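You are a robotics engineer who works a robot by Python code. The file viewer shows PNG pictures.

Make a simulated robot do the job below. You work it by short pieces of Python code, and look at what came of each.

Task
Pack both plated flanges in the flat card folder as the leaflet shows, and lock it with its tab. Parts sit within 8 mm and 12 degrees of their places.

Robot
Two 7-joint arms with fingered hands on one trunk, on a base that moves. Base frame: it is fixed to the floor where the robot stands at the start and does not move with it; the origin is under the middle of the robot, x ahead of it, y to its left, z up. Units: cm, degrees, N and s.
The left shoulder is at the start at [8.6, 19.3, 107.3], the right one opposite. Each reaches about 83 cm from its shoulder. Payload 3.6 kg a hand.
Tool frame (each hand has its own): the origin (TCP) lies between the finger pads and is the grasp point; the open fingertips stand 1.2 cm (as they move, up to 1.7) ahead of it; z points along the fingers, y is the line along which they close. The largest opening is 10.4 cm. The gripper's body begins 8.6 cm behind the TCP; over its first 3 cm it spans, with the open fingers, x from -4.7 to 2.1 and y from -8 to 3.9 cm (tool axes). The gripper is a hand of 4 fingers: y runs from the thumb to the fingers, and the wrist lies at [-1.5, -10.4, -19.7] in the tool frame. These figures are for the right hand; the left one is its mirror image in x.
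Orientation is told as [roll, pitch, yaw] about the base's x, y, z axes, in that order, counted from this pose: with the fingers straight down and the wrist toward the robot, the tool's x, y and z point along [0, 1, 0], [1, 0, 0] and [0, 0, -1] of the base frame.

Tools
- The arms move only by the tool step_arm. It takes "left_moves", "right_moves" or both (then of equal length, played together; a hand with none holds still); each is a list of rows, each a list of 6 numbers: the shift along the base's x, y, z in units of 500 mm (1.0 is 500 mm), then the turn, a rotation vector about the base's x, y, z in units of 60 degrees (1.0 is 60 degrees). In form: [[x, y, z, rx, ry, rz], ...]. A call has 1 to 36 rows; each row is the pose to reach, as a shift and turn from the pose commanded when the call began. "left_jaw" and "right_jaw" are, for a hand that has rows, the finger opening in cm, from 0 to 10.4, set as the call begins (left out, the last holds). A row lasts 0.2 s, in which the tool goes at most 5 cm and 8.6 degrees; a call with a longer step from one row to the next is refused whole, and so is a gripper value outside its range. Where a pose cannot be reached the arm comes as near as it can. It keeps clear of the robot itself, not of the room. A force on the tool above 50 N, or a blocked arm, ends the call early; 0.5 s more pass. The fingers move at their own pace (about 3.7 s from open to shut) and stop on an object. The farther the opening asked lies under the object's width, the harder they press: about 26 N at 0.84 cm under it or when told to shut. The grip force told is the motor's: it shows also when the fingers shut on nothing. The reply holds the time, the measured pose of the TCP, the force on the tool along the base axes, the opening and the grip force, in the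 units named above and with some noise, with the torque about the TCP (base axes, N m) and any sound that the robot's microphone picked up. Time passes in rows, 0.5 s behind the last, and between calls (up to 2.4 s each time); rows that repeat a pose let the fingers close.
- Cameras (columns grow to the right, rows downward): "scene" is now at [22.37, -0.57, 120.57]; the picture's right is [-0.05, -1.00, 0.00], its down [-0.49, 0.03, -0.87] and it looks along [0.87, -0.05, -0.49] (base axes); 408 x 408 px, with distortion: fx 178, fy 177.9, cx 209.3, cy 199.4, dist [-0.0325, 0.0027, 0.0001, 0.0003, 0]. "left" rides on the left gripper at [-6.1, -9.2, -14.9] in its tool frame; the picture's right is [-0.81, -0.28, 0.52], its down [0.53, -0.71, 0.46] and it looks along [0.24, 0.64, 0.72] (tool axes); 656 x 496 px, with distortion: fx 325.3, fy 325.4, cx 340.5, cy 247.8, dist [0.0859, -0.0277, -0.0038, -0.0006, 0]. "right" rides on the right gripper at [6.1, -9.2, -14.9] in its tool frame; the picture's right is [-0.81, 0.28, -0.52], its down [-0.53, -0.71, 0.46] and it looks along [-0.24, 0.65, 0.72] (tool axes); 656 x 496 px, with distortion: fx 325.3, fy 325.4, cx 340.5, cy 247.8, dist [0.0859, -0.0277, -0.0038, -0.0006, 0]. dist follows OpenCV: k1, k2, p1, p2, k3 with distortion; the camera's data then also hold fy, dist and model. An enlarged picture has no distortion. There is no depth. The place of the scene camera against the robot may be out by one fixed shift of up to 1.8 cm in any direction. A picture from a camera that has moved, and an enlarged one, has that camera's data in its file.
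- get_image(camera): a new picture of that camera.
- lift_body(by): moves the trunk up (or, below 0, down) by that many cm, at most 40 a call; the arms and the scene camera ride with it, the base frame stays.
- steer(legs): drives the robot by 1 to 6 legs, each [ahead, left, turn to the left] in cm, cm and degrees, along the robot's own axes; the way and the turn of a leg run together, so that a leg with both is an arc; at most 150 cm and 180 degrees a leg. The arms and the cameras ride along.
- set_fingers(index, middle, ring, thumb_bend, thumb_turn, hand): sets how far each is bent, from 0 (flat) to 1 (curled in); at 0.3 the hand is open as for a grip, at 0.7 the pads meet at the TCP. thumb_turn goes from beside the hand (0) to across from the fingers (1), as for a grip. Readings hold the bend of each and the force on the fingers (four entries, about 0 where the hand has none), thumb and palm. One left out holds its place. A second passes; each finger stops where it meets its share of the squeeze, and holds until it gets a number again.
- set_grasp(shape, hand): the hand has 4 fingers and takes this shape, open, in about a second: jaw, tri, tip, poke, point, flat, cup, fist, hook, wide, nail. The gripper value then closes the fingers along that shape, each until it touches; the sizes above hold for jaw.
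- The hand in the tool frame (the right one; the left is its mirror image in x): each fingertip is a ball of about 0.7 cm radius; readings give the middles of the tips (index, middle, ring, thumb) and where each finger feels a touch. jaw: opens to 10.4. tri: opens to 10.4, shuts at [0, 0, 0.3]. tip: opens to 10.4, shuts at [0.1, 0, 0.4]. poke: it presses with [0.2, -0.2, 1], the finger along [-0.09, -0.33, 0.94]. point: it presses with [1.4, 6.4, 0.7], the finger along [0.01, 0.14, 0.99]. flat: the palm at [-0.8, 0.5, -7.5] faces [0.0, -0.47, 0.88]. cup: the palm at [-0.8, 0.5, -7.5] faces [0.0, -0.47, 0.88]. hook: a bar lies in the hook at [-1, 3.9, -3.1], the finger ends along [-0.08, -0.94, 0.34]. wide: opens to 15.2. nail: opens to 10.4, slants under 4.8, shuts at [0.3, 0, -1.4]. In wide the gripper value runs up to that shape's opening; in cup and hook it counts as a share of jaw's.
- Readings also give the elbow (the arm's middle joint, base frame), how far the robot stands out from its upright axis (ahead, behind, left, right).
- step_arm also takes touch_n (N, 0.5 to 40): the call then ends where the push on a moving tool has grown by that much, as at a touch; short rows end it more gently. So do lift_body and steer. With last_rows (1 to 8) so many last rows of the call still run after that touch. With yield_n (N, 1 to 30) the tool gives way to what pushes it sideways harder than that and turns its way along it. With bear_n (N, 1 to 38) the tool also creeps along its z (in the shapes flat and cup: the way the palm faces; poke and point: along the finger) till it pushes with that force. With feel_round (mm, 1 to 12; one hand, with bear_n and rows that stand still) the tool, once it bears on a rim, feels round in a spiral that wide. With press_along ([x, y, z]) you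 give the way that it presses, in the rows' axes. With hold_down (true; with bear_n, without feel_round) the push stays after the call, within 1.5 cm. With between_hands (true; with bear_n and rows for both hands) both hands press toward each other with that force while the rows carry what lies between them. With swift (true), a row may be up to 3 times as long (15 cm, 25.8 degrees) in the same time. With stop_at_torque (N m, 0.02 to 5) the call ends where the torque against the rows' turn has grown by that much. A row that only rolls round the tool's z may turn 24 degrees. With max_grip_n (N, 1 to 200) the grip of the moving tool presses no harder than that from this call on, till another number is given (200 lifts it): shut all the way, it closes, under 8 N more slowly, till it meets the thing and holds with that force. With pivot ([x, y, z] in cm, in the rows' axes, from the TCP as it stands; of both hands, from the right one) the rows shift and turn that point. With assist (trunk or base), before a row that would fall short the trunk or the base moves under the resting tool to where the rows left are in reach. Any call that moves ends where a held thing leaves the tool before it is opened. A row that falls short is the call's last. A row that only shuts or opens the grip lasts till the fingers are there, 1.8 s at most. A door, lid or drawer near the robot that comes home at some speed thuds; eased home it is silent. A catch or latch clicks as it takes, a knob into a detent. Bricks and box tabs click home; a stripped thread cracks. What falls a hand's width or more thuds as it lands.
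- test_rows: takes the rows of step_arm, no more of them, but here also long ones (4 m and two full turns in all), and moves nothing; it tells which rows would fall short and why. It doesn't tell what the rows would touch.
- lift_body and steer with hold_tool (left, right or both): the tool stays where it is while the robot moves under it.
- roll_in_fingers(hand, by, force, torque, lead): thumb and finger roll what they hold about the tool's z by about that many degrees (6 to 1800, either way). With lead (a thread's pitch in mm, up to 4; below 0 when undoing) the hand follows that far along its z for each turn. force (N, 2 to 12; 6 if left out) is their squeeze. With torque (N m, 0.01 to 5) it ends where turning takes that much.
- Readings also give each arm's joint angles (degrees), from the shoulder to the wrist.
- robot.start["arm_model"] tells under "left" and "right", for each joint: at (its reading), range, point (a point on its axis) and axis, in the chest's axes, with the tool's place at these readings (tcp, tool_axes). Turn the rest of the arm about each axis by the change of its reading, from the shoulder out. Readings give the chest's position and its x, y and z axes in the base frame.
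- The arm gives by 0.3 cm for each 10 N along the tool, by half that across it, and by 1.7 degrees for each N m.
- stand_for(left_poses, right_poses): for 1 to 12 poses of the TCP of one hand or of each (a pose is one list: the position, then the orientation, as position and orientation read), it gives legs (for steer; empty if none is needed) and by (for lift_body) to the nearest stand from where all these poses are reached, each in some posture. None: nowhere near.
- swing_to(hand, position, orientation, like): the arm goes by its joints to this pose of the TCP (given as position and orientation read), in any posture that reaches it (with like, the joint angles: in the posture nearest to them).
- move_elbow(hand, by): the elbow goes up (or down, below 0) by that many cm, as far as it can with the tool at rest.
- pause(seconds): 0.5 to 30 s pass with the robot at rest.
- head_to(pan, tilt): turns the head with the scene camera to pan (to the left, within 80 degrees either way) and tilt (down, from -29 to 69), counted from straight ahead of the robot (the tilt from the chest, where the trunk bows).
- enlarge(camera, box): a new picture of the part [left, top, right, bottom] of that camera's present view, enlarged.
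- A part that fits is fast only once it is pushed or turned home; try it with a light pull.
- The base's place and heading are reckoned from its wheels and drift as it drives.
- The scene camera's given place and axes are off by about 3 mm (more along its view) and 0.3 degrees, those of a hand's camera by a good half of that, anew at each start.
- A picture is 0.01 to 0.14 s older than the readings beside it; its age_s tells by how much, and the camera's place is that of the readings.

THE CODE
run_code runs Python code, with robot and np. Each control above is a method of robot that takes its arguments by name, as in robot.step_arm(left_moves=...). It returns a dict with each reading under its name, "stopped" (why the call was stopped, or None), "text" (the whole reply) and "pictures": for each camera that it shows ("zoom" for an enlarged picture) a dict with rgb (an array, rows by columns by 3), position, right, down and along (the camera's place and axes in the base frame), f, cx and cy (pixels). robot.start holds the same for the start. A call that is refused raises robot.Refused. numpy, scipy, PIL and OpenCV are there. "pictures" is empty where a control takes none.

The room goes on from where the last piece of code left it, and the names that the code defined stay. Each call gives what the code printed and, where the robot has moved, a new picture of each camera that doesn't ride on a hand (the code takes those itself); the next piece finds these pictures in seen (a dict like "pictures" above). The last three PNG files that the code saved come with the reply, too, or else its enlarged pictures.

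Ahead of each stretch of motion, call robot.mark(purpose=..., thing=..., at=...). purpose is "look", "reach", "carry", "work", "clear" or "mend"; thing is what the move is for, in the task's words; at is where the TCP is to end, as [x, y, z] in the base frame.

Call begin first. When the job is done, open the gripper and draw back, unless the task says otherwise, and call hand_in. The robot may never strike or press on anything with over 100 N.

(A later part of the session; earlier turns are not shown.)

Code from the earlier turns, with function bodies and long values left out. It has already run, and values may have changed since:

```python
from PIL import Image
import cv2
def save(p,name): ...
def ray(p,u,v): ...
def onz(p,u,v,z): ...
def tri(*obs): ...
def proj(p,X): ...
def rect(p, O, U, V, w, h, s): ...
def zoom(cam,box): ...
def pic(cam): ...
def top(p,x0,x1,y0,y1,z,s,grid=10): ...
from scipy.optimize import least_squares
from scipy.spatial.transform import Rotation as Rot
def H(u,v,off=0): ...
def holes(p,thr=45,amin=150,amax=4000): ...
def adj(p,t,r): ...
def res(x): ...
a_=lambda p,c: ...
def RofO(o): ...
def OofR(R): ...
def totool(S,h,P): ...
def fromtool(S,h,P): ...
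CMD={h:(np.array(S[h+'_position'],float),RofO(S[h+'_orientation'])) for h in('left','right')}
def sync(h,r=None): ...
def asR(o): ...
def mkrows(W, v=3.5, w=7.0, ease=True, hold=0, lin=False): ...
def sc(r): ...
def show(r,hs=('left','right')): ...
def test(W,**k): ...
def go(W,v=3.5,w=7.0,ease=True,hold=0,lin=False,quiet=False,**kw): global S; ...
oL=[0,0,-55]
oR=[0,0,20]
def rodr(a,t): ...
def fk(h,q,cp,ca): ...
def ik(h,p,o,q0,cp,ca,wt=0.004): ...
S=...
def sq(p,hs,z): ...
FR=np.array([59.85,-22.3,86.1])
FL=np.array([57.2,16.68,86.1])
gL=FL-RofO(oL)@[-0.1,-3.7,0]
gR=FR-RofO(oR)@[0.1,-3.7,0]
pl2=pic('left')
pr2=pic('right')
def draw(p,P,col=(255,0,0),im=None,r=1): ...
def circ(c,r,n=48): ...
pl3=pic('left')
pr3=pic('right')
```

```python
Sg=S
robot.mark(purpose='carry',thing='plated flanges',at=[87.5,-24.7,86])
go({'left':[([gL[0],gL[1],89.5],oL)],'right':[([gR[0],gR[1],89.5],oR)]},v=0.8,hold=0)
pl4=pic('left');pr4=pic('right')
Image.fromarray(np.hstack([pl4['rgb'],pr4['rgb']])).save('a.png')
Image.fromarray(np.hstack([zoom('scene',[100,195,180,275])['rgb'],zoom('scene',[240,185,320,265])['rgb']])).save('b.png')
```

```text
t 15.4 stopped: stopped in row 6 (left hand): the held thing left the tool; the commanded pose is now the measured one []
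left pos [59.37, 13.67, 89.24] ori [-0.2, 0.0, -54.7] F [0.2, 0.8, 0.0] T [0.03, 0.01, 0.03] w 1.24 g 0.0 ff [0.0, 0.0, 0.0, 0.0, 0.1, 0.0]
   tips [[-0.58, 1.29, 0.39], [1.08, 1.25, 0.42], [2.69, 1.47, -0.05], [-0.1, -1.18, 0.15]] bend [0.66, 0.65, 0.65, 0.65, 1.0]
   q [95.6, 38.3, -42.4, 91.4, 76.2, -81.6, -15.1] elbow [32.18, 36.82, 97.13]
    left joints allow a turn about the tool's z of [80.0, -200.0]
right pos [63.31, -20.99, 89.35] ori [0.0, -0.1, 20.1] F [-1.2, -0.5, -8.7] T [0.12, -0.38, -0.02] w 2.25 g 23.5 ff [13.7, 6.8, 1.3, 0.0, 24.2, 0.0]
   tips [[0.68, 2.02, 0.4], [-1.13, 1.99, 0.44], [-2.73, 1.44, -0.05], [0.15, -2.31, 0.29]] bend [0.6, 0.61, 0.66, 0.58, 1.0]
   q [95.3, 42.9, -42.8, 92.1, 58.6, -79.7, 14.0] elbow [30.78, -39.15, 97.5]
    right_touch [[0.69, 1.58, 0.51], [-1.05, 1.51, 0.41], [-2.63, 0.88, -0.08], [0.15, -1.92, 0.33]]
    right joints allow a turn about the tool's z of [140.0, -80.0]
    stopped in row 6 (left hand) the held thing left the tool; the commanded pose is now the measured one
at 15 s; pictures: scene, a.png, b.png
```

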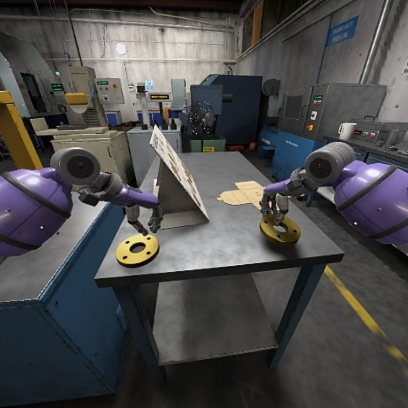

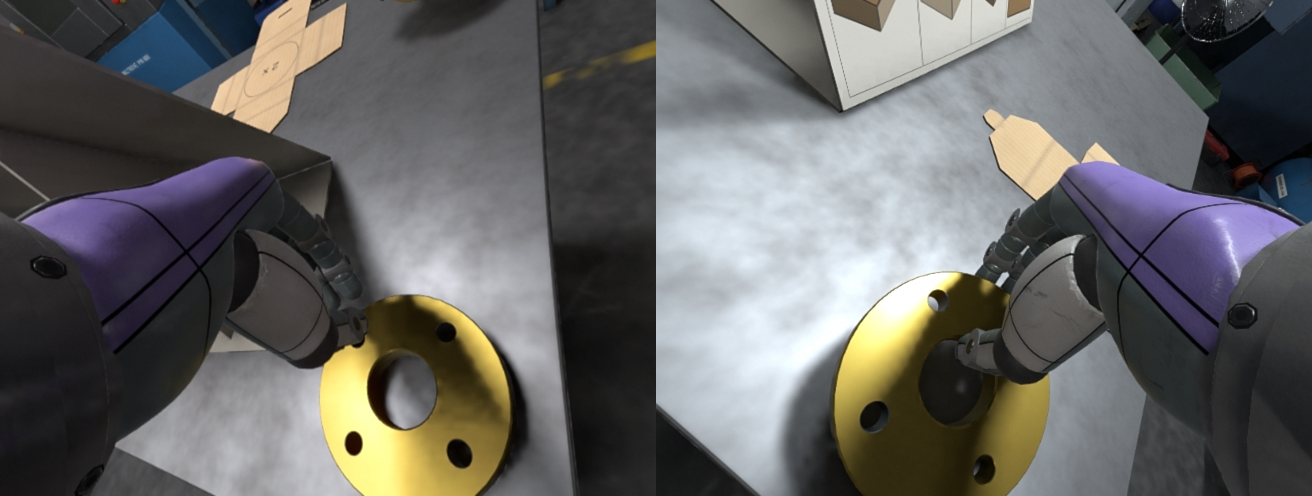

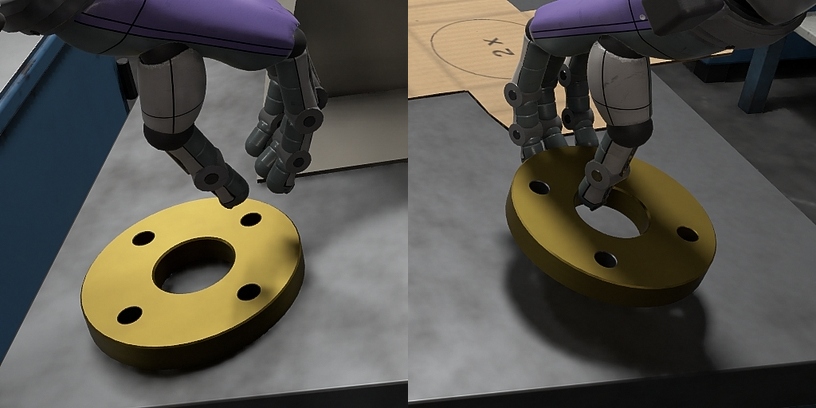

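```python
zr=zoom('right',[165,255,485,496]);zs=zoom('scene',[252,200,308,256]);zl=zoom('left',[280,280,560,492]);zs2=zoom('scene',[110,205,175,270])
Image.fromarray(np.hstack([zr['rgb'],zl['rgb']])).save('a.png')
Image.fromarray(np.hstack([zs['rgb'],zs2['rgb']])).resize((1632,816),Image.LANCZOS).save('b.png')
def fitfl(obs,c0,a0,r=3.96):
    # obs: (pic,k,u,v) hole k
    def f(x):
        R=Rot.from_rotvec([x[3],x[4],0],degrees=True).as_matrix();o=[]
        for p,k,u,v in obs:
            a=np.radians(x[5]+90*k);o+=list((proj(p,x[:3]+R@[r*np.cos(a),r*np.sin(a),0])[0]-[u,v]))
        return o
    s=least_squares(f,np.r_[c0,0,0,a0]);return s.x,np.abs(s.fun).max()
print(fitfl([(pr4,0,938-656,299),(pr4,1,874-656,416),(pr4,2,984-656,469)],[59.8,-22.3,89],67))
print(fitfl([(pr3,0,944-656,298),(pr3,1,890-656,416),(pr3,2,1006-656,466)],[59.8,-22.3,86],67))
print(fitfl([(pl4,-2,447,332),(pl4,1,459,453),(pl4,0,354,443)],[57,16.6,86],52))
```

```text
(array([ 59.39, -22.05,  88.93,   4.17,  -7.62,  64.24]), np.float64(1.0686562745831907e-11))
(array([ 59.87, -22.35,  85.47,  -0.85,  -2.37,  66.34]), np.float64(5.4569682106375694e-12))
(array([56.83, 16.78, 85.81,  2.16,  2.33, 57.16]), np.float64(5.343281372915953e-12))
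at 15 s; pictures: a.png, b.png
```

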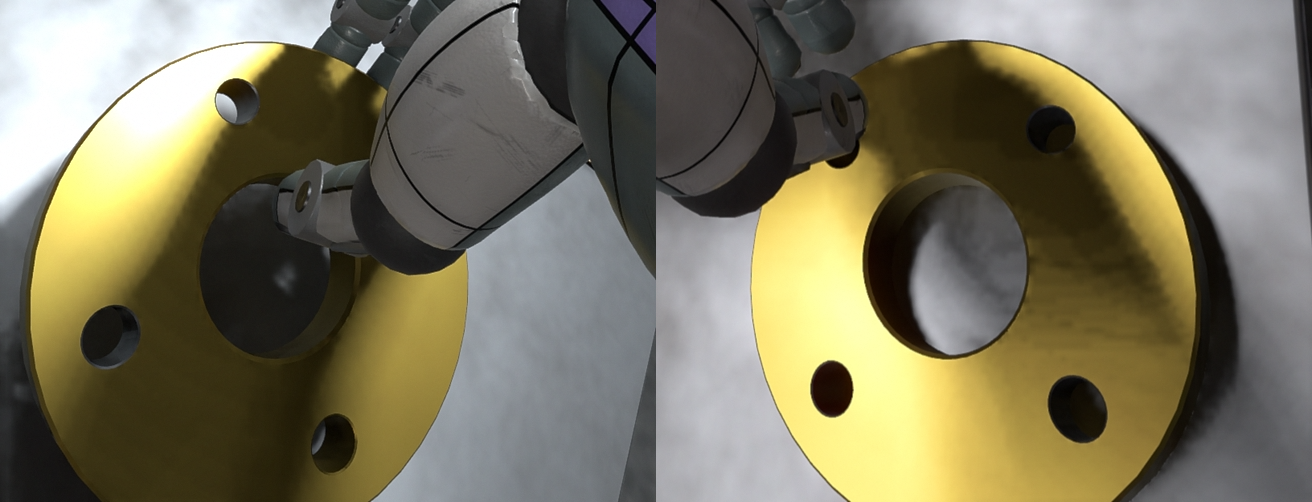

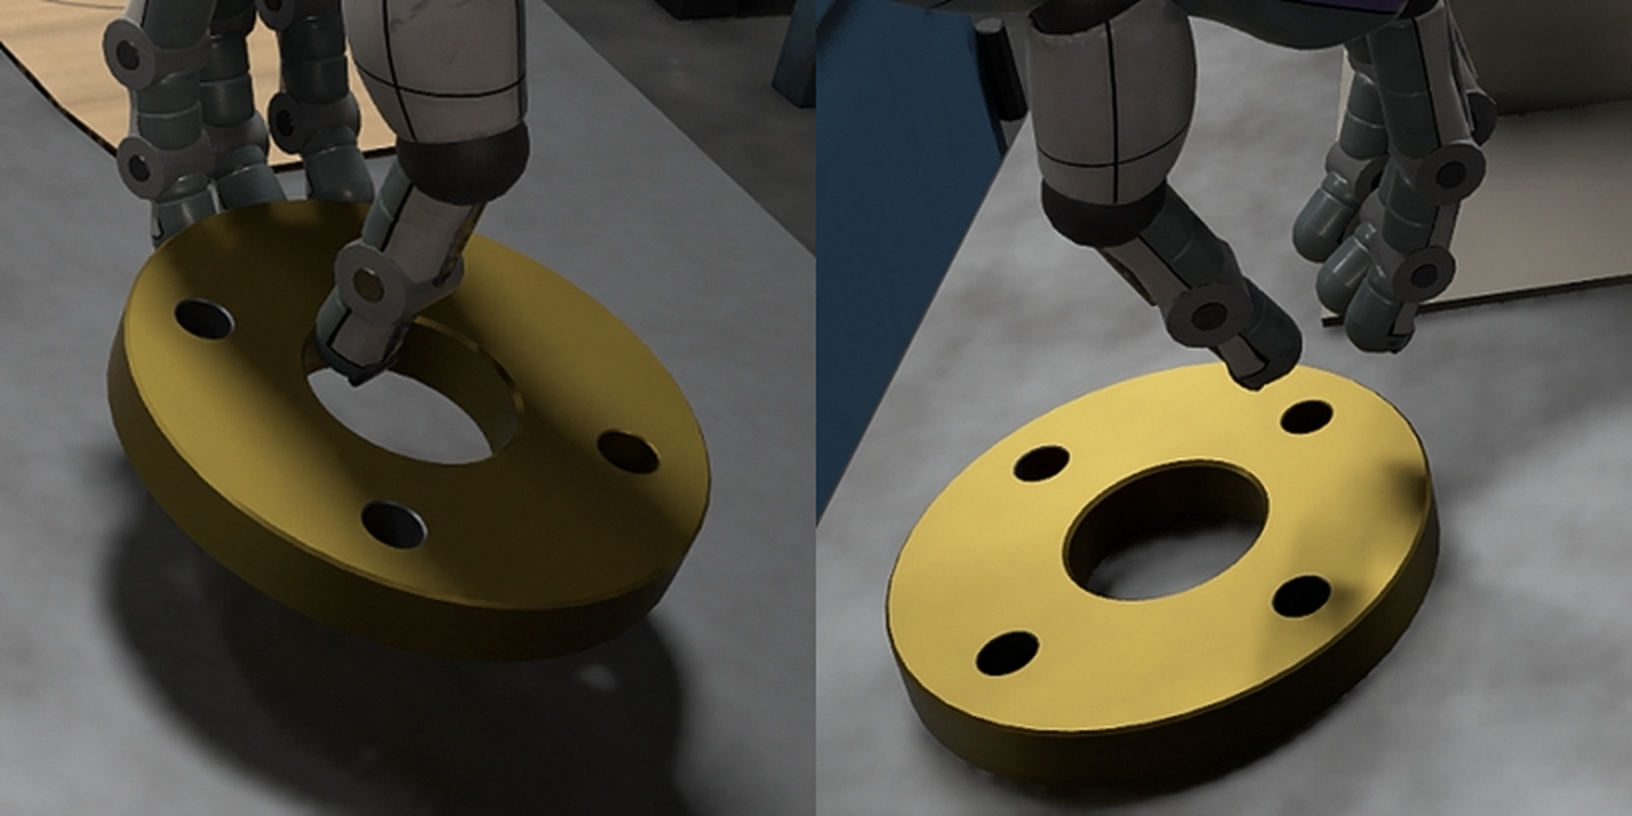

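```python
hz=[(1051-656,129),(1077-656,409),(832-656,389)]
P=np.array([onz(zl,*h,85.72) for h in hz]);FL=(P[0]+P[2])/2;print(FL,np.linalg.norm(P-FL,axis=1))
robot.mark(purpose='mend',thing='plated flange',at=[54.8,19.7,85.3])
S=robot.set_grasp(shape='tri',hand='left');show(S)
```

```text
[56.91 16.81 85.72] [3.98 3.97 3.98]
t 16.3 stopped: None []
left pos [59.36, 13.65, 89.19] ori [-0.2, 0.0, -54.7] F [-0.3, 0.5, -0.1] T [0.02, 0.02, 0.01] w 10.23 g 0.0 ff [0.0, 0.0, 0.1, 0.0, 0.0, 0.1]
   tips [[-0.91, 5.7, 0.33], [0.93, 5.71, 0.31], [2.49, -0.73, -5.21], [-0.03, -5.81, 0.19]] bend [0.31, 0.31, 0.93, 0.31, 0.97]
   q [95.6, 38.3, -42.5, 91.4, 76.2, -81.6, -15.0] elbow [32.28, 37.26, 97.17]
right pos [63.36, -20.95, 89.31] ori [0.0, -0.1, 20.1] F [0.1, 0.0, -9.6] T [0.11, -0.29, -0.02] w 2.25 g 23.8 ff [13.2, 7.6, 1.7, 0.0, 24.2, 0.1]
   tips [[0.61, 1.96, 0.39], [-1.13, 1.99, 0.44], [-2.73, 1.44, -0.05], [0.02, -2.27, 0.32]] bend [0.6, 0.6, 0.65, 0.58, 1.0]
   q [95.3, 42.9, -42.8, 92.0, 58.6, -79.6, 14.0] elbow [30.85, -39.09, 97.4]
    right_touch [[0.61, 1.57, 0.56], [-0.98, 1.48, 0.47], [-2.59, 0.84, -0.05], [0.02, -1.89, 0.36]]
at 16 s; pictures: scene
```

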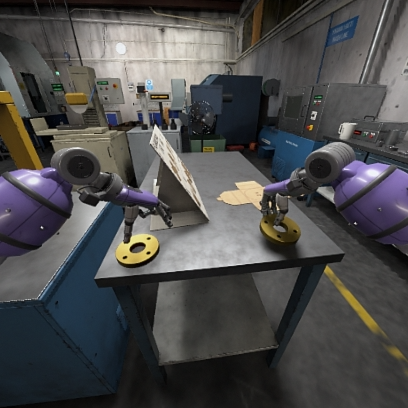

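```python
pr5=pic('right')
gL=FL-RofO(oL)@[0,3.45,0];gL[2]=87.6
go({'left':[(gL+[0.4,-0.6,1.0],oL),(gL,oL)],'right':[([gR[0]+0.4,gR[1]+0.2,92.3],[0,-19,20]),([gR[0]+0.5,gR[1]+0.3,93.0],[0,-24,20])]},v=1.2,w=3,left_jaw=5.4)
pl5=pic('left');pr6=pic('right')
Image.fromarray(np.hstack([draw(pl5,np.vstack([circ(FL,5.37),circ(FL,2.05,16)])),pr5['rgb'],pr6['rgb']])).save('a.png')
Image.fromarray(np.hstack([zoom('scene',[95,205,165,275])['rgb'],zoom('scene',[240,175,320,255])['rgb']])).resize((1632,816),Image.LANCZOS).save('b.png')
print(totool(S,'left',FL))
```

```text
t 18.3 stopped: None []
left pos [55.0, 19.82, 87.77] ori [-0.1, 0.0, -55.1] F [-0.1, 0.5, 0.1] T [0.02, -0.01, -0.01] w 5.37 g 0.0 ff [0.1, 0.0, 0.0, 0.1, 0.0, 0.1]
   tips [[-0.77, 3.4, 0.41], [0.86, 3.43, 0.37], [2.57, -0.69, -5.53], [0.02, -3.52, 0.29]] bend [0.49, 0.49, 0.95, 0.5, 1.0]
   q [86.7, 50.4, -36.9, 100.9, 82.0, -79.8, -18.4] elbow [27.02, 42.11, 96.33]
    left joints allow a turn about the tool's z of [150.0, -180.0]
right pos [63.87, -20.84, 93.03] ori [0.2, -23.9, 19.9] F [-0.3, -0.2, -9.4] T [0.11, -0.28, 0.01] w 2.18 g 21.5 ff [11.6, 5.4, 1.6, 0.0, 23.9, 0.0]
   tips [[0.66, 1.9, 0.38], [-1.1, 1.91, 0.41], [-2.73, 1.44, -0.05], [-0.11, -2.44, 0.38]] bend [0.61, 0.61, 0.65, 0.58, 1.0]
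   q [81.6, 51.4, -33.5, 107.4, 50.9, -57.7, 20.1] elbow [25.49, -42.66, 94.88]
    right_touch [[0.48, 1.49, 0.5], [-1.09, 1.35, 0.37], [-2.63, 0.85, 0.04], [-0.2, -2.03, 0.35]]
    right joints allow a turn about the tool's z of [80.0, -180.0]
[-0.16  3.56  2.05]
at 18 s; pictures: scene, a.png, b.png
```

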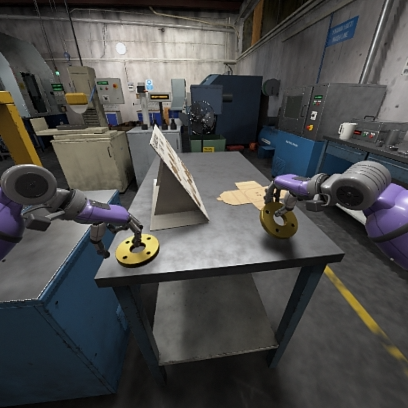

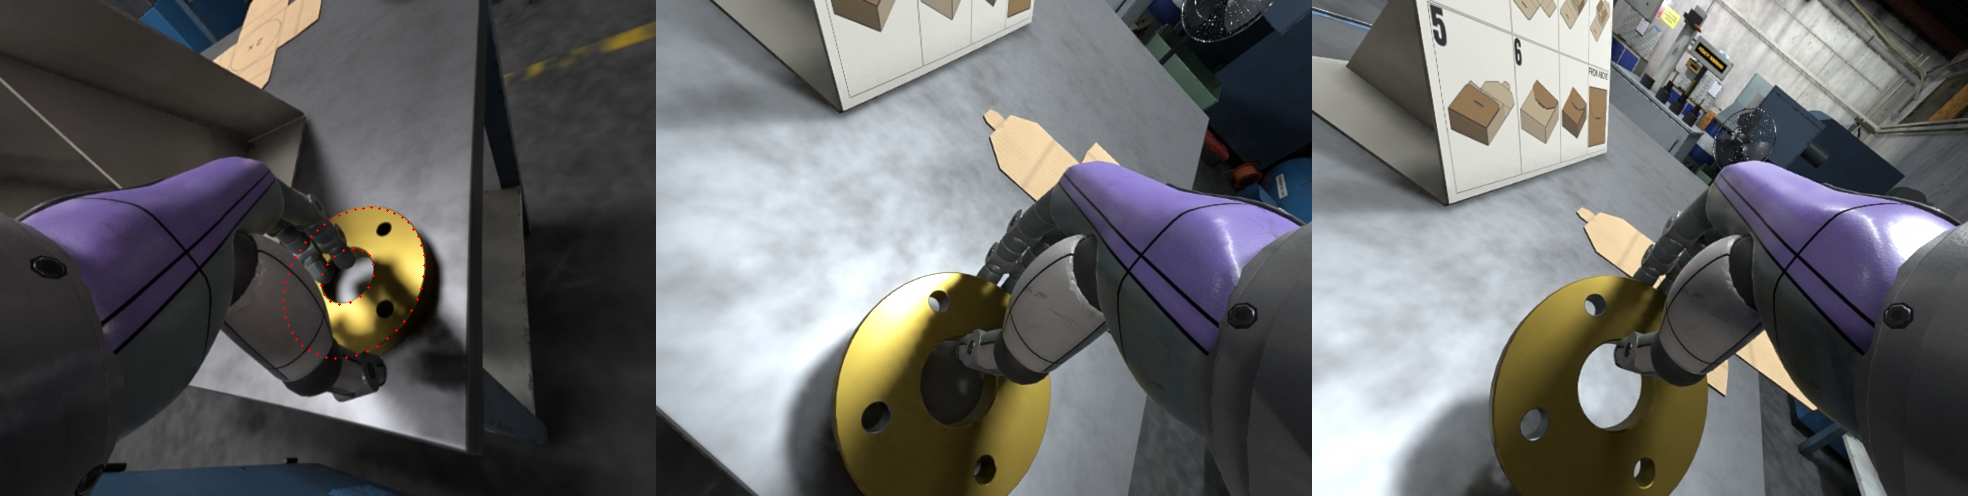

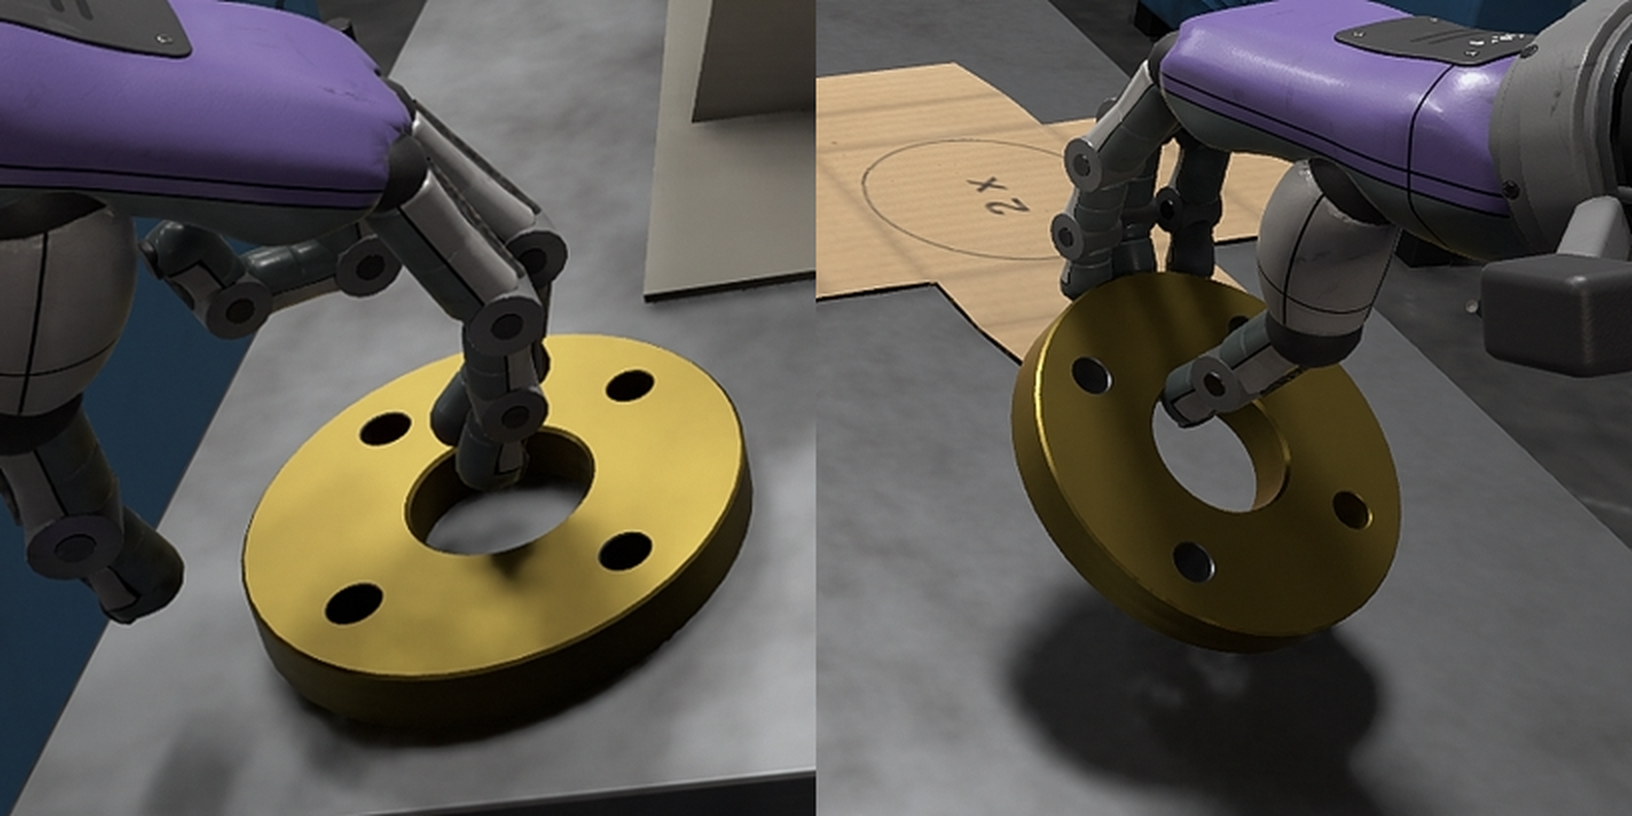

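```python
oL=[0,-2.5,-55]
g=gL+[-0.12,-0.1,0];g[2]=85.05
go({'left':[(g,oL)]},v=0.5,ease=False,touch_n=4)
if S['left_position'][2]<85.5:
    go({'left':[(CMD['left'][0],oL)]},hold=5,left_jaw=0.0)
pl6=pic('left');save(pl6,'a.png')
```

```text
t 19.9 stopped: None []
left pos [54.84, 19.56, 85.34] ori [0.2, -2.4, -55.2] F [0.3, 0.3, 2.1] T [0.07, 0.04, -0.01] w 5.37 g 0.2 ff [0.0, 0.0, 0.0, 0.1, 2.1, 0.0]
   tips [[-0.77, 3.4, 0.41], [0.86, 3.43, 0.37], [2.57, -0.69, -5.53], [0.02, -3.52, 0.29]] bend [0.49, 0.49, 0.95, 0.5, 1.0]
   q [81.7, 51.4, -36.0, 101.9, 81.3, -74.6, -20.4] elbow [25.44, 42.82, 95.11]
    left_touch [None, None, None, [-0.36, -3.93, 1.15]]
    left joints allow a turn about the tool's z of [150.0, -180.0]
t 22.9 stopped: None []
left pos [54.8, 19.72, 85.15] ori [0.0, -2.3, -55.1] F [-1.5, 2.7, 3.7] T [0.07, 0.1, 0.03] w 3.05 g 26.2 ff [10.4, 12.8, 0.0, 0.0, 28.2, 0.2]
   tips [[-0.79, 2.44, 0.32], [0.79, 2.26, 0.3], [2.45, -0.51, -6.52], [-0.19, -2.21, 0.3]] bend [0.57, 0.59, 1.0, 0.58, 1.0]
   q [81.5, 51.6, -35.9, 101.8, 81.5, -74.6, -20.4] elbow [25.53, 42.45, 94.92]
    left_mean force [-0.55, 1.45, 3.03]
    left_touch [[-1.13, 2.29, 0.31], [0.89, 1.76, 0.3], None, [-0.18, -1.78, 0.44]]
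    left joints allow a turn about the tool's z of [150.0, -180.0]
at 23 s; pictures: scene, a.png
```

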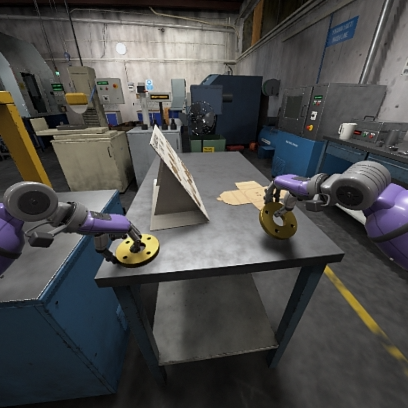

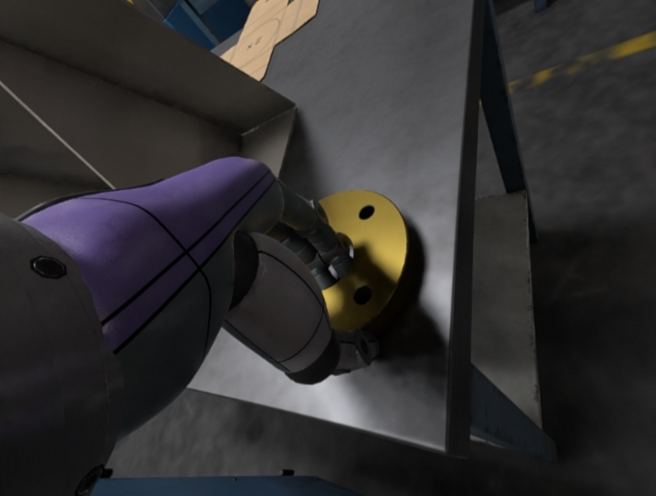

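```python
ZT=84.05
SgL=S
robot.mark(purpose='carry',thing='plated flanges',at=[87.5,-24.7,86])
go({'left':[(CMD['left'][0]+[0,0,3.6],oL)]},v=0.45)
pl7=pic('left');Image.fromarray(np.hstack([pl6['rgb'],pl7['rgb'],pic('right')['rgb']])).save('a.png')
Image.fromarray(zoom('scene',[95,195,165,265])['rgb']).resize((816,816),Image.LANCZOS).save('b.png')
```

```text
t 24.2 stopped: stopped in row 3 (right hand): the held thing left the tool; the commanded pose is now the measured one []
left pos [54.72, 19.52, 85.36] ori [-0.1, -2.2, -55.1] F [-1.7, 1.2, -5.0] T [0.04, -0.01, 0.0] w 3.0 g 26.5 ff [10.6, 12.7, 0.0, 0.0, 23.3, 0.1]
   tips [[-0.79, 2.44, 0.32], [0.82, 2.19, 0.41], [2.45, -0.51, -6.52], [-0.19, -2.21, 0.3]] bend [0.57, 0.58, 1.0, 0.58, 1.0]
   q [81.9, 51.4, -35.9, 101.8, 81.6, -75.0, -20.2] elbow [25.8, 42.49, 94.85]
    left_touch [[-1.03, 2.24, 0.33], [0.91, 1.8, 0.28], None, [-0.08, -1.72, 0.24]]
    left joints allow a turn about the tool's z of [150.0, -180.0]
    stopped in row 3 (right hand) the held thing left the tool; the commanded pose is now the measured one
at 24 s; pictures: scene, a.png, b.png
```

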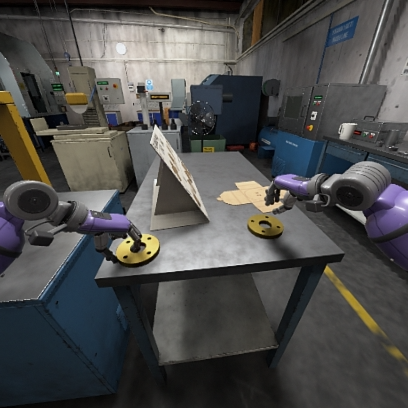

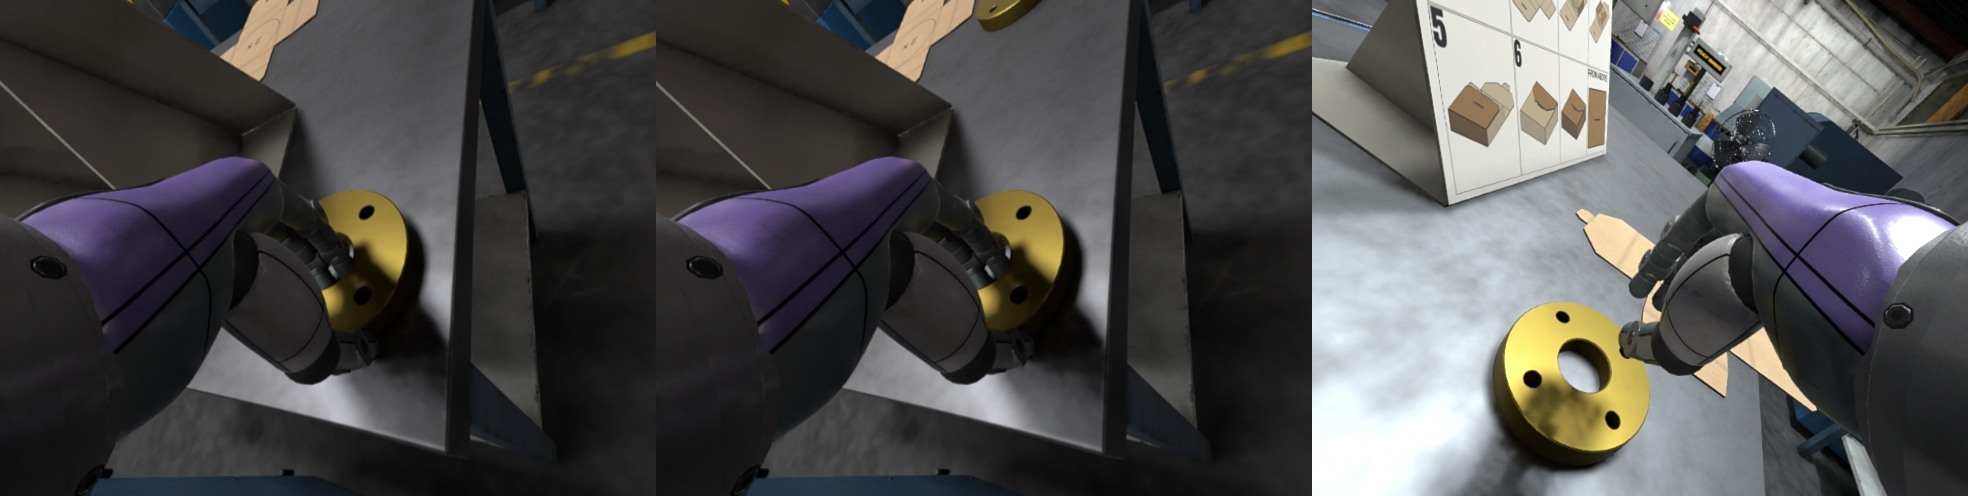

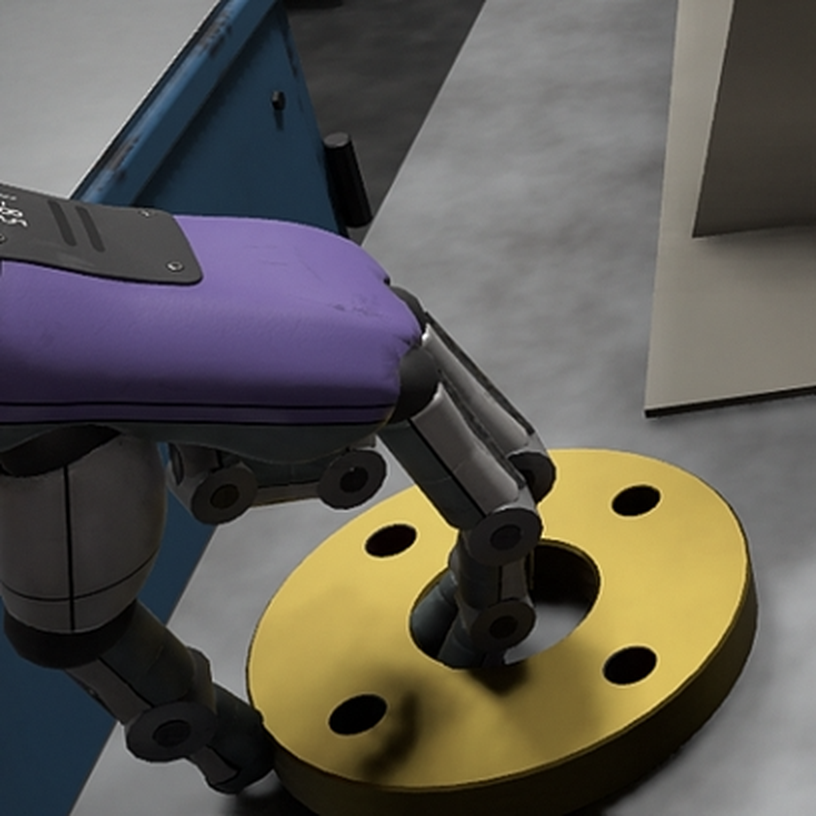

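```python
sync('right');show(S)
P=np.array([onz(pic('right'),*h,85.68) for h in [(1563-1312,317),(1532-1312,379),(1612-1312,420)]]);FR=(P[0]+P[2])/2;print(FR,np.linalg.norm(P-FR,axis=1),np.degrees(np.arctan2(*(P-FR)[:,1::-1].T))%90)
robot.mark(purpose='look',thing='floor beside the table',at=list(CMD['left'][0]))
S=robot.head_to(pan=-68,tilt=52);show(S)
pf=S['pictures']['scene'] if 'scene' in S['pictures'] else pic('scene')
Image.fromarray(top(pf,-80,200,-220,40,0,3,20)).save('a.png')
Image.fromarray(pf['rgb']).resize((816,816),Image.LANCZOS).save('b.png')
```

```text
t 24.2 stopped: stopped in row 3 (right hand): the held thing left the tool; the commanded pose is now the measured one []
left pos [54.72, 19.52, 85.36] ori [-0.1, -2.2, -55.1] F [-1.7, 1.2, -5.0] T [0.04, -0.01, 0.0] w 3.0 g 26.5 ff [10.6, 12.7, 0.0, 0.0, 23.3, 0.1]
   tips [[-0.79, 2.44, 0.32], [0.82, 2.19, 0.41], [2.45, -0.51, -6.52], [-0.19, -2.21, 0.3]] bend [0.57, 0.58, 1.0, 0.58, 1.0]
   q [81.9, 51.4, -35.9, 101.8, 81.6, -75.0, -20.2] elbow [25.8, 42.49, 94.85]
    left_touch [[-1.03, 2.24, 0.33], [0.91, 1.8, 0.28], None, [-0.08, -1.72, 0.24]]
    left joints allow a turn about the tool's z of [150.0, -180.0]
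right pos [63.95, -20.86, 93.09] ori [0.1, -24.1, 19.9] F [0.8, 0.6, -0.4] T [0.01, 0.01, 0.03] w 1.67 g 0.0 ff [0.0, 0.0, 0.1, 0.0, 0.0, 0.1]
   tips [[0.57, 1.34, 0.3], [-1.08, 1.52, 0.44], [-2.77, 1.48, 0.0], [0.01, -1.63, 0.29]] bend [0.64, 0.64, 0.64, 0.63, 1.0]
   q [81.5, 51.4, -33.4, 107.4, 50.7, -57.5, 20.1] elbow [25.5, -42.67, 95.31]
    stopped in row 3 (right hand) the held thing left the tool; the commanded pose is now the measured one
[ 65.14 -20.11  85.68] [3.94 3.96 3.94] [62.8 63.6 62.8]
t 26.0 stopped: None []
left pos [54.79, 19.6, 85.29] ori [-0.1, -2.2, -55.1] F [0.1, -0.1, -6.2] T [0.01, 0.02, 0.04] w 2.89 g 26.2 ff [12.7, 14.6, 0.0, 0.0, 23.2, 0.1]
   tips [[-0.78, 2.43, 0.28], [0.96, 2.23, 0.39], [2.47, -0.36, -6.59], [-0.03, -2.22, 0.31]] bend [0.57, 0.59, 1.0, 0.58, 1.0]
   q [81.8, 51.4, -35.9, 102.0, 81.5, -74.9, -20.1] elbow [25.8, 42.49, 94.85]
    left_touch [[-1.03, 2.17, 0.31], [1.02, 1.74, 0.31], None, [0.01, -1.69, 0.25]]
right pos [63.98, -20.86, 93.1] ori [0.2, -24.1, 19.9] F [-0.5, 0.2, 0.2] T [0.0, 0.0, 0.02] w 1.67 g 0.0 ff [0.0, 0.0, 0.1, 0.1, 0.0, 0.0]
   tips [[0.57, 1.34, 0.3], [-1.08, 1.52, 0.44], [-2.77, 1.48, 0.0], [0.01, -1.63, 0.29]] bend [0.64, 0.64, 0.64, 0.63, 1.0]
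   q [81.6, 51.3, -33.4, 107.4, 50.7, -57.5, 20.1] elbow [25.58, -42.55, 95.26]
at 26 s; pictures: scene, a.png, b.png
```

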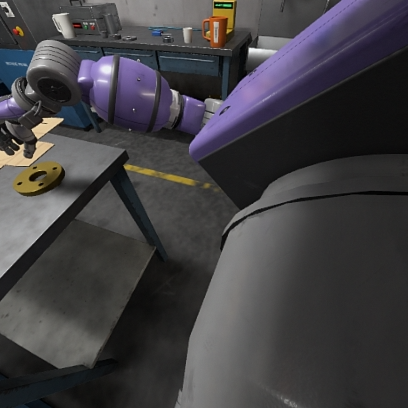

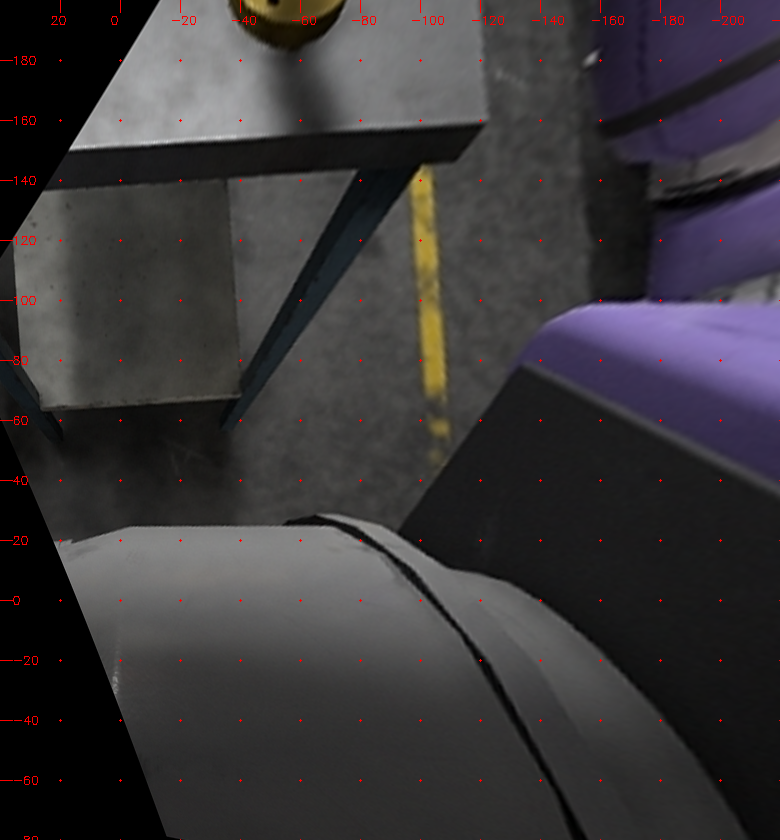

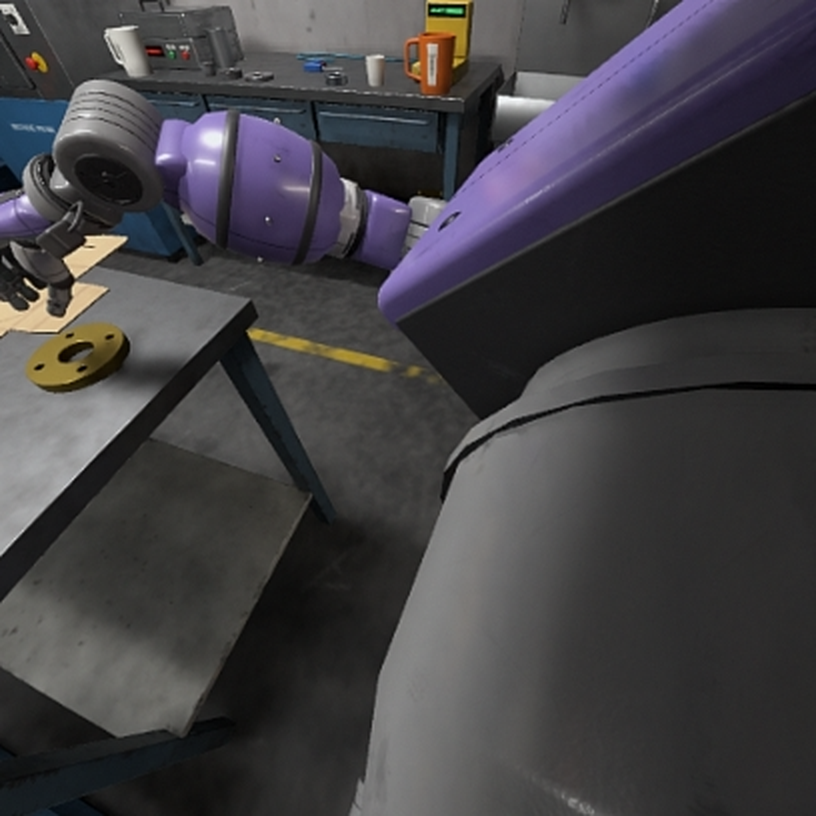

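```python
S=robot.head_to(pan=12,tilt=40)
pl7=pic('left')
robot.mark(purpose='carry',thing='plated flange',at=[84.5,-22.5,85.6])
p=CMD['left'][0]
W={'left':[(p+[0,-0.5,1.6],[0,-3,-55]),(p+[-0.4,-6,3.6],[0,-4,-55]),([54,4.8,89.3],[0,-4,-55])]}
if test(W,v=2.2):
    go(W,v=2.2)
pl8=pic('left');Image.fromarray(np.hstack([pl6['rgb'][150:400,220:470],pl7['rgb'][150:400,220:470],pl8['rgb'][150:400,220:470]])).resize((1500,500),Image.LANCZOS).save('a.png')
def zat(cam,P,half):
    p=pic(cam);u,v=proj(a_(p,'s') if cam=='scene' else p,P)[0];Hh,Ww=p['rgb'].shape[:2];hw=half;hh=half*Hh/Ww
    u=np.clip(u,hw,Ww-hw);v=np.clip(v,hh,Hh-hh)
    return zoom(cam,[u-hw,v-hh,u+hw,v+hh])
def big(p,name,k=2):
    im=p['rgb'] if isinstance(p,dict) else p
    Image.fromarray(im).resize((int(im.shape[1]*k),int(im.shape[0]*k)),Image.LANCZOS).save(name)
big(zat('scene',S['left_position'],40),'b.png')
```

```text
8 rows: every row is in reach
left fingertips at the last pose, as now bent (base frame): [[54.8, 2.3, 89.3], [56.0, 3.6, 89.3], [55.6, 7.0, 96.1], [52.8, 6.6, 89.1]]
t 29.9 stopped: None []
left pos [53.95, 4.88, 89.5] ori [-0.3, -3.7, -54.9] F [-0.4, 0.5, -8.4] T [0.32, 0.2, -0.02] w 2.81 g 25.9 ff [14.0, 17.2, 0.0, 0.0, 24.4, 0.0]
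   tips [[-0.83, 2.54, 0.36], [0.86, 2.31, 0.51], [2.47, -0.36, -6.59], [0.12, -2.11, 0.18]] bend [0.56, 0.57, 1.0, 0.58, 1.0]
   q [91.6, 34.0, -44.2, 107.9, 68.1, -80.1, 2.2] elbow [32.45, 34.83, 94.56]
    left_touch [[-0.97, 2.23, 0.45], [1.07, 2.06, 0.43], None, [0.03, -1.68, 0.27]]
    left joints allow a turn about the tool's z of [170.0, -190.0]
at 30 s; pictures: scene, a.png, b.png
```

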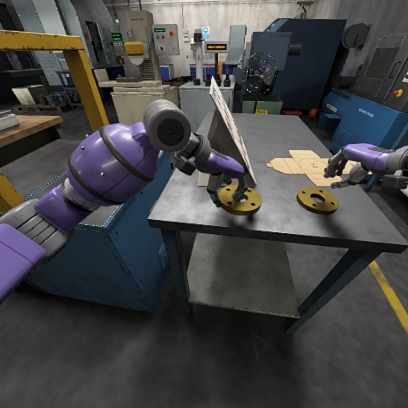

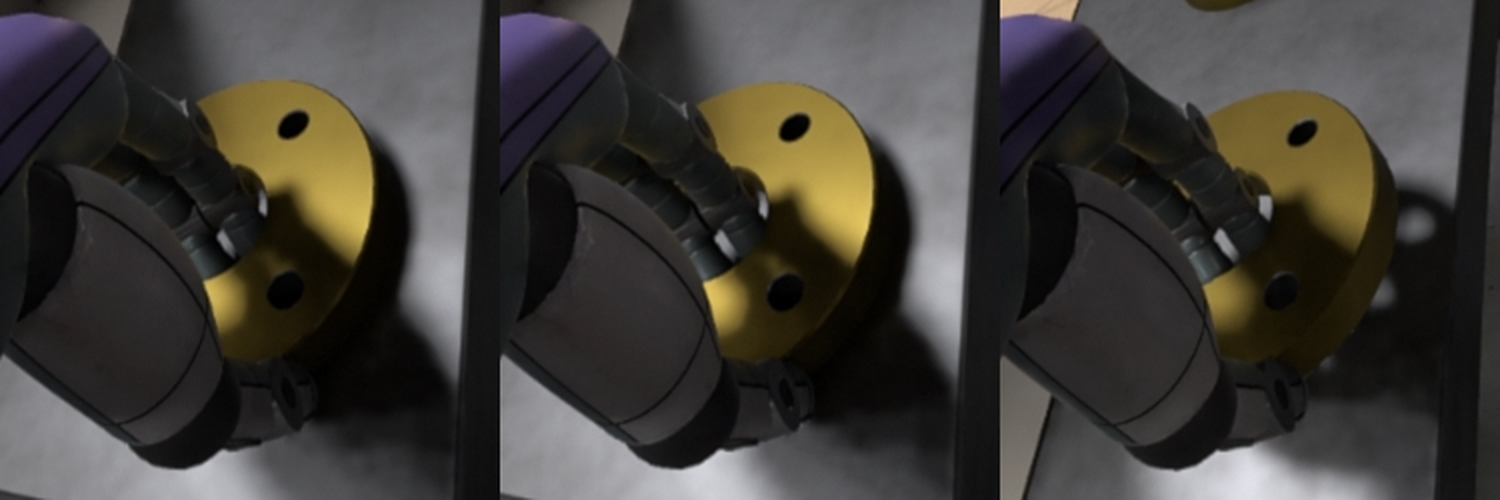

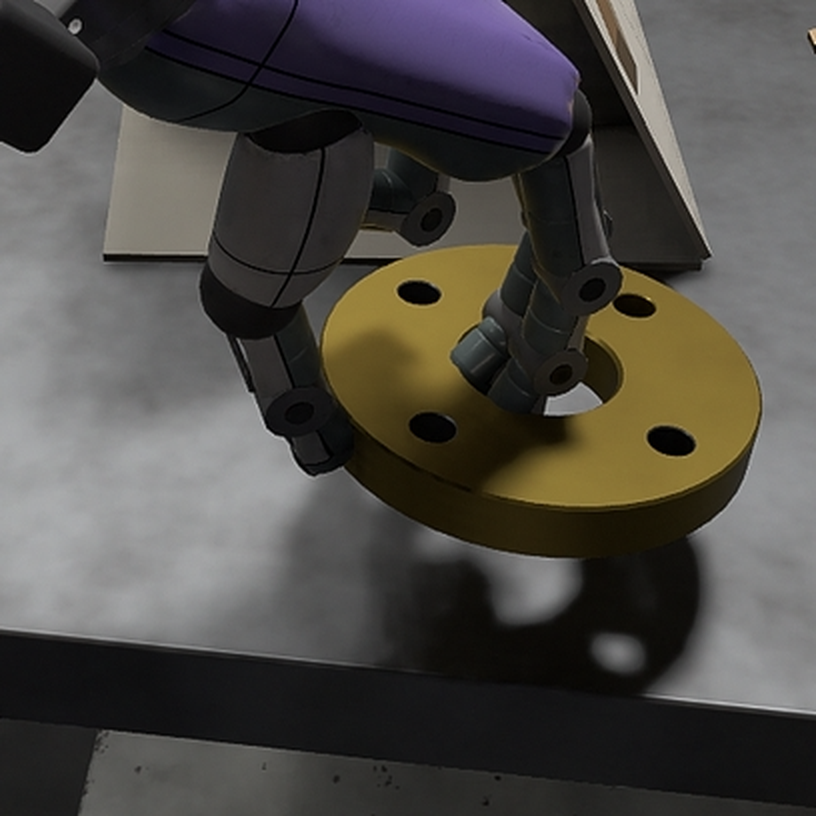

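```python
zq=zat('scene',S['left_position'],40)
f0=fitfl([(a_(zq,'s'),0,*H(419,292)),(a_(zq,'s'),1,*H(433,427)),(a_(zq,'s'),2,*H(671,440)),(a_(zq,'s'),3,*H(634,305)),(pl8,2,220+302/2,150+132/2),(pl8,1,220+281/2,150+290/2)],[56,2,89],57)
print(f0,totool(S,'left',f0[0][:3]))
robot.mark(purpose='carry',thing='plated flange',at=[84.5,-22.5,85.6])
S=robot.steer(legs=[[14,-30,0]]);show(S);sync('left');sync('right');print(S['robot x, y, heading'],S['stands out'])
pl9=pic('left');Image.fromarray(np.hstack([pl8['rgb'][150:400,220:470],pl9['rgb'][150:400,220:470]])).resize((1000,500),Image.LANCZOS).save('a.png')
big(zat('scene',S['left_position'],50),'b.png');save(pl9,'c.png')
```

```text
(array([55.91,  1.82, 90.02,  2.76,  3.18, 55.37]), np.float64(0.5734364750544501)) [-0.16  3.66 -0.29]
t 33.0 stopped: None []
left pos [67.72, -25.64, 89.42] ori [-0.1, -3.8, -55.2] F [-0.8, 0.0, -9.8] T [0.31, 0.25, 0.01] w 2.82 g 26.0 ff [15.5, 17.8, 0.0, 0.0, 24.3, 0.0]
   tips [[-0.81, 2.53, 0.34], [1.0, 2.35, 0.49], [2.47, -0.36, -6.59], [0.04, -2.11, 0.31]] bend [0.56, 0.58, 1.0, 0.58, 1.0]
   q [91.6, 34.0, -44.2, 108.0, 67.9, -80.0, 2.1] elbow [46.33, 4.63, 94.75]
    left_touch [[-0.98, 2.22, 0.36], [1.1, 1.92, 0.4], None, [-0.02, -1.68, 0.38]]
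right pos [77.6, -51.38, 92.86] ori [0.3, -24.1, 19.6] F [0.2, 0.0, -0.1] T [0.03, 0.01, 0.02] w 1.67 g 0.0 ff [0.0, 0.0, 0.1, 0.0, 0.0, 0.0]
   tips [[0.57, 1.34, 0.3], [-1.08, 1.52, 0.44], [-2.77, 1.48, 0.0], [0.01, -1.63, 0.29]] bend [0.64, 0.64, 0.64, 0.63, 1.0]
   q [81.4, 51.4, -33.4, 107.5, 50.8, -57.4, 20.1] elbow [39.08, -73.08, 94.94]
[13.51, -30.12, -0.1] [68.4, 28.3, 42.6, 50.6]
at 33 s; pictures: scene, a.png, b.png, c.png
```

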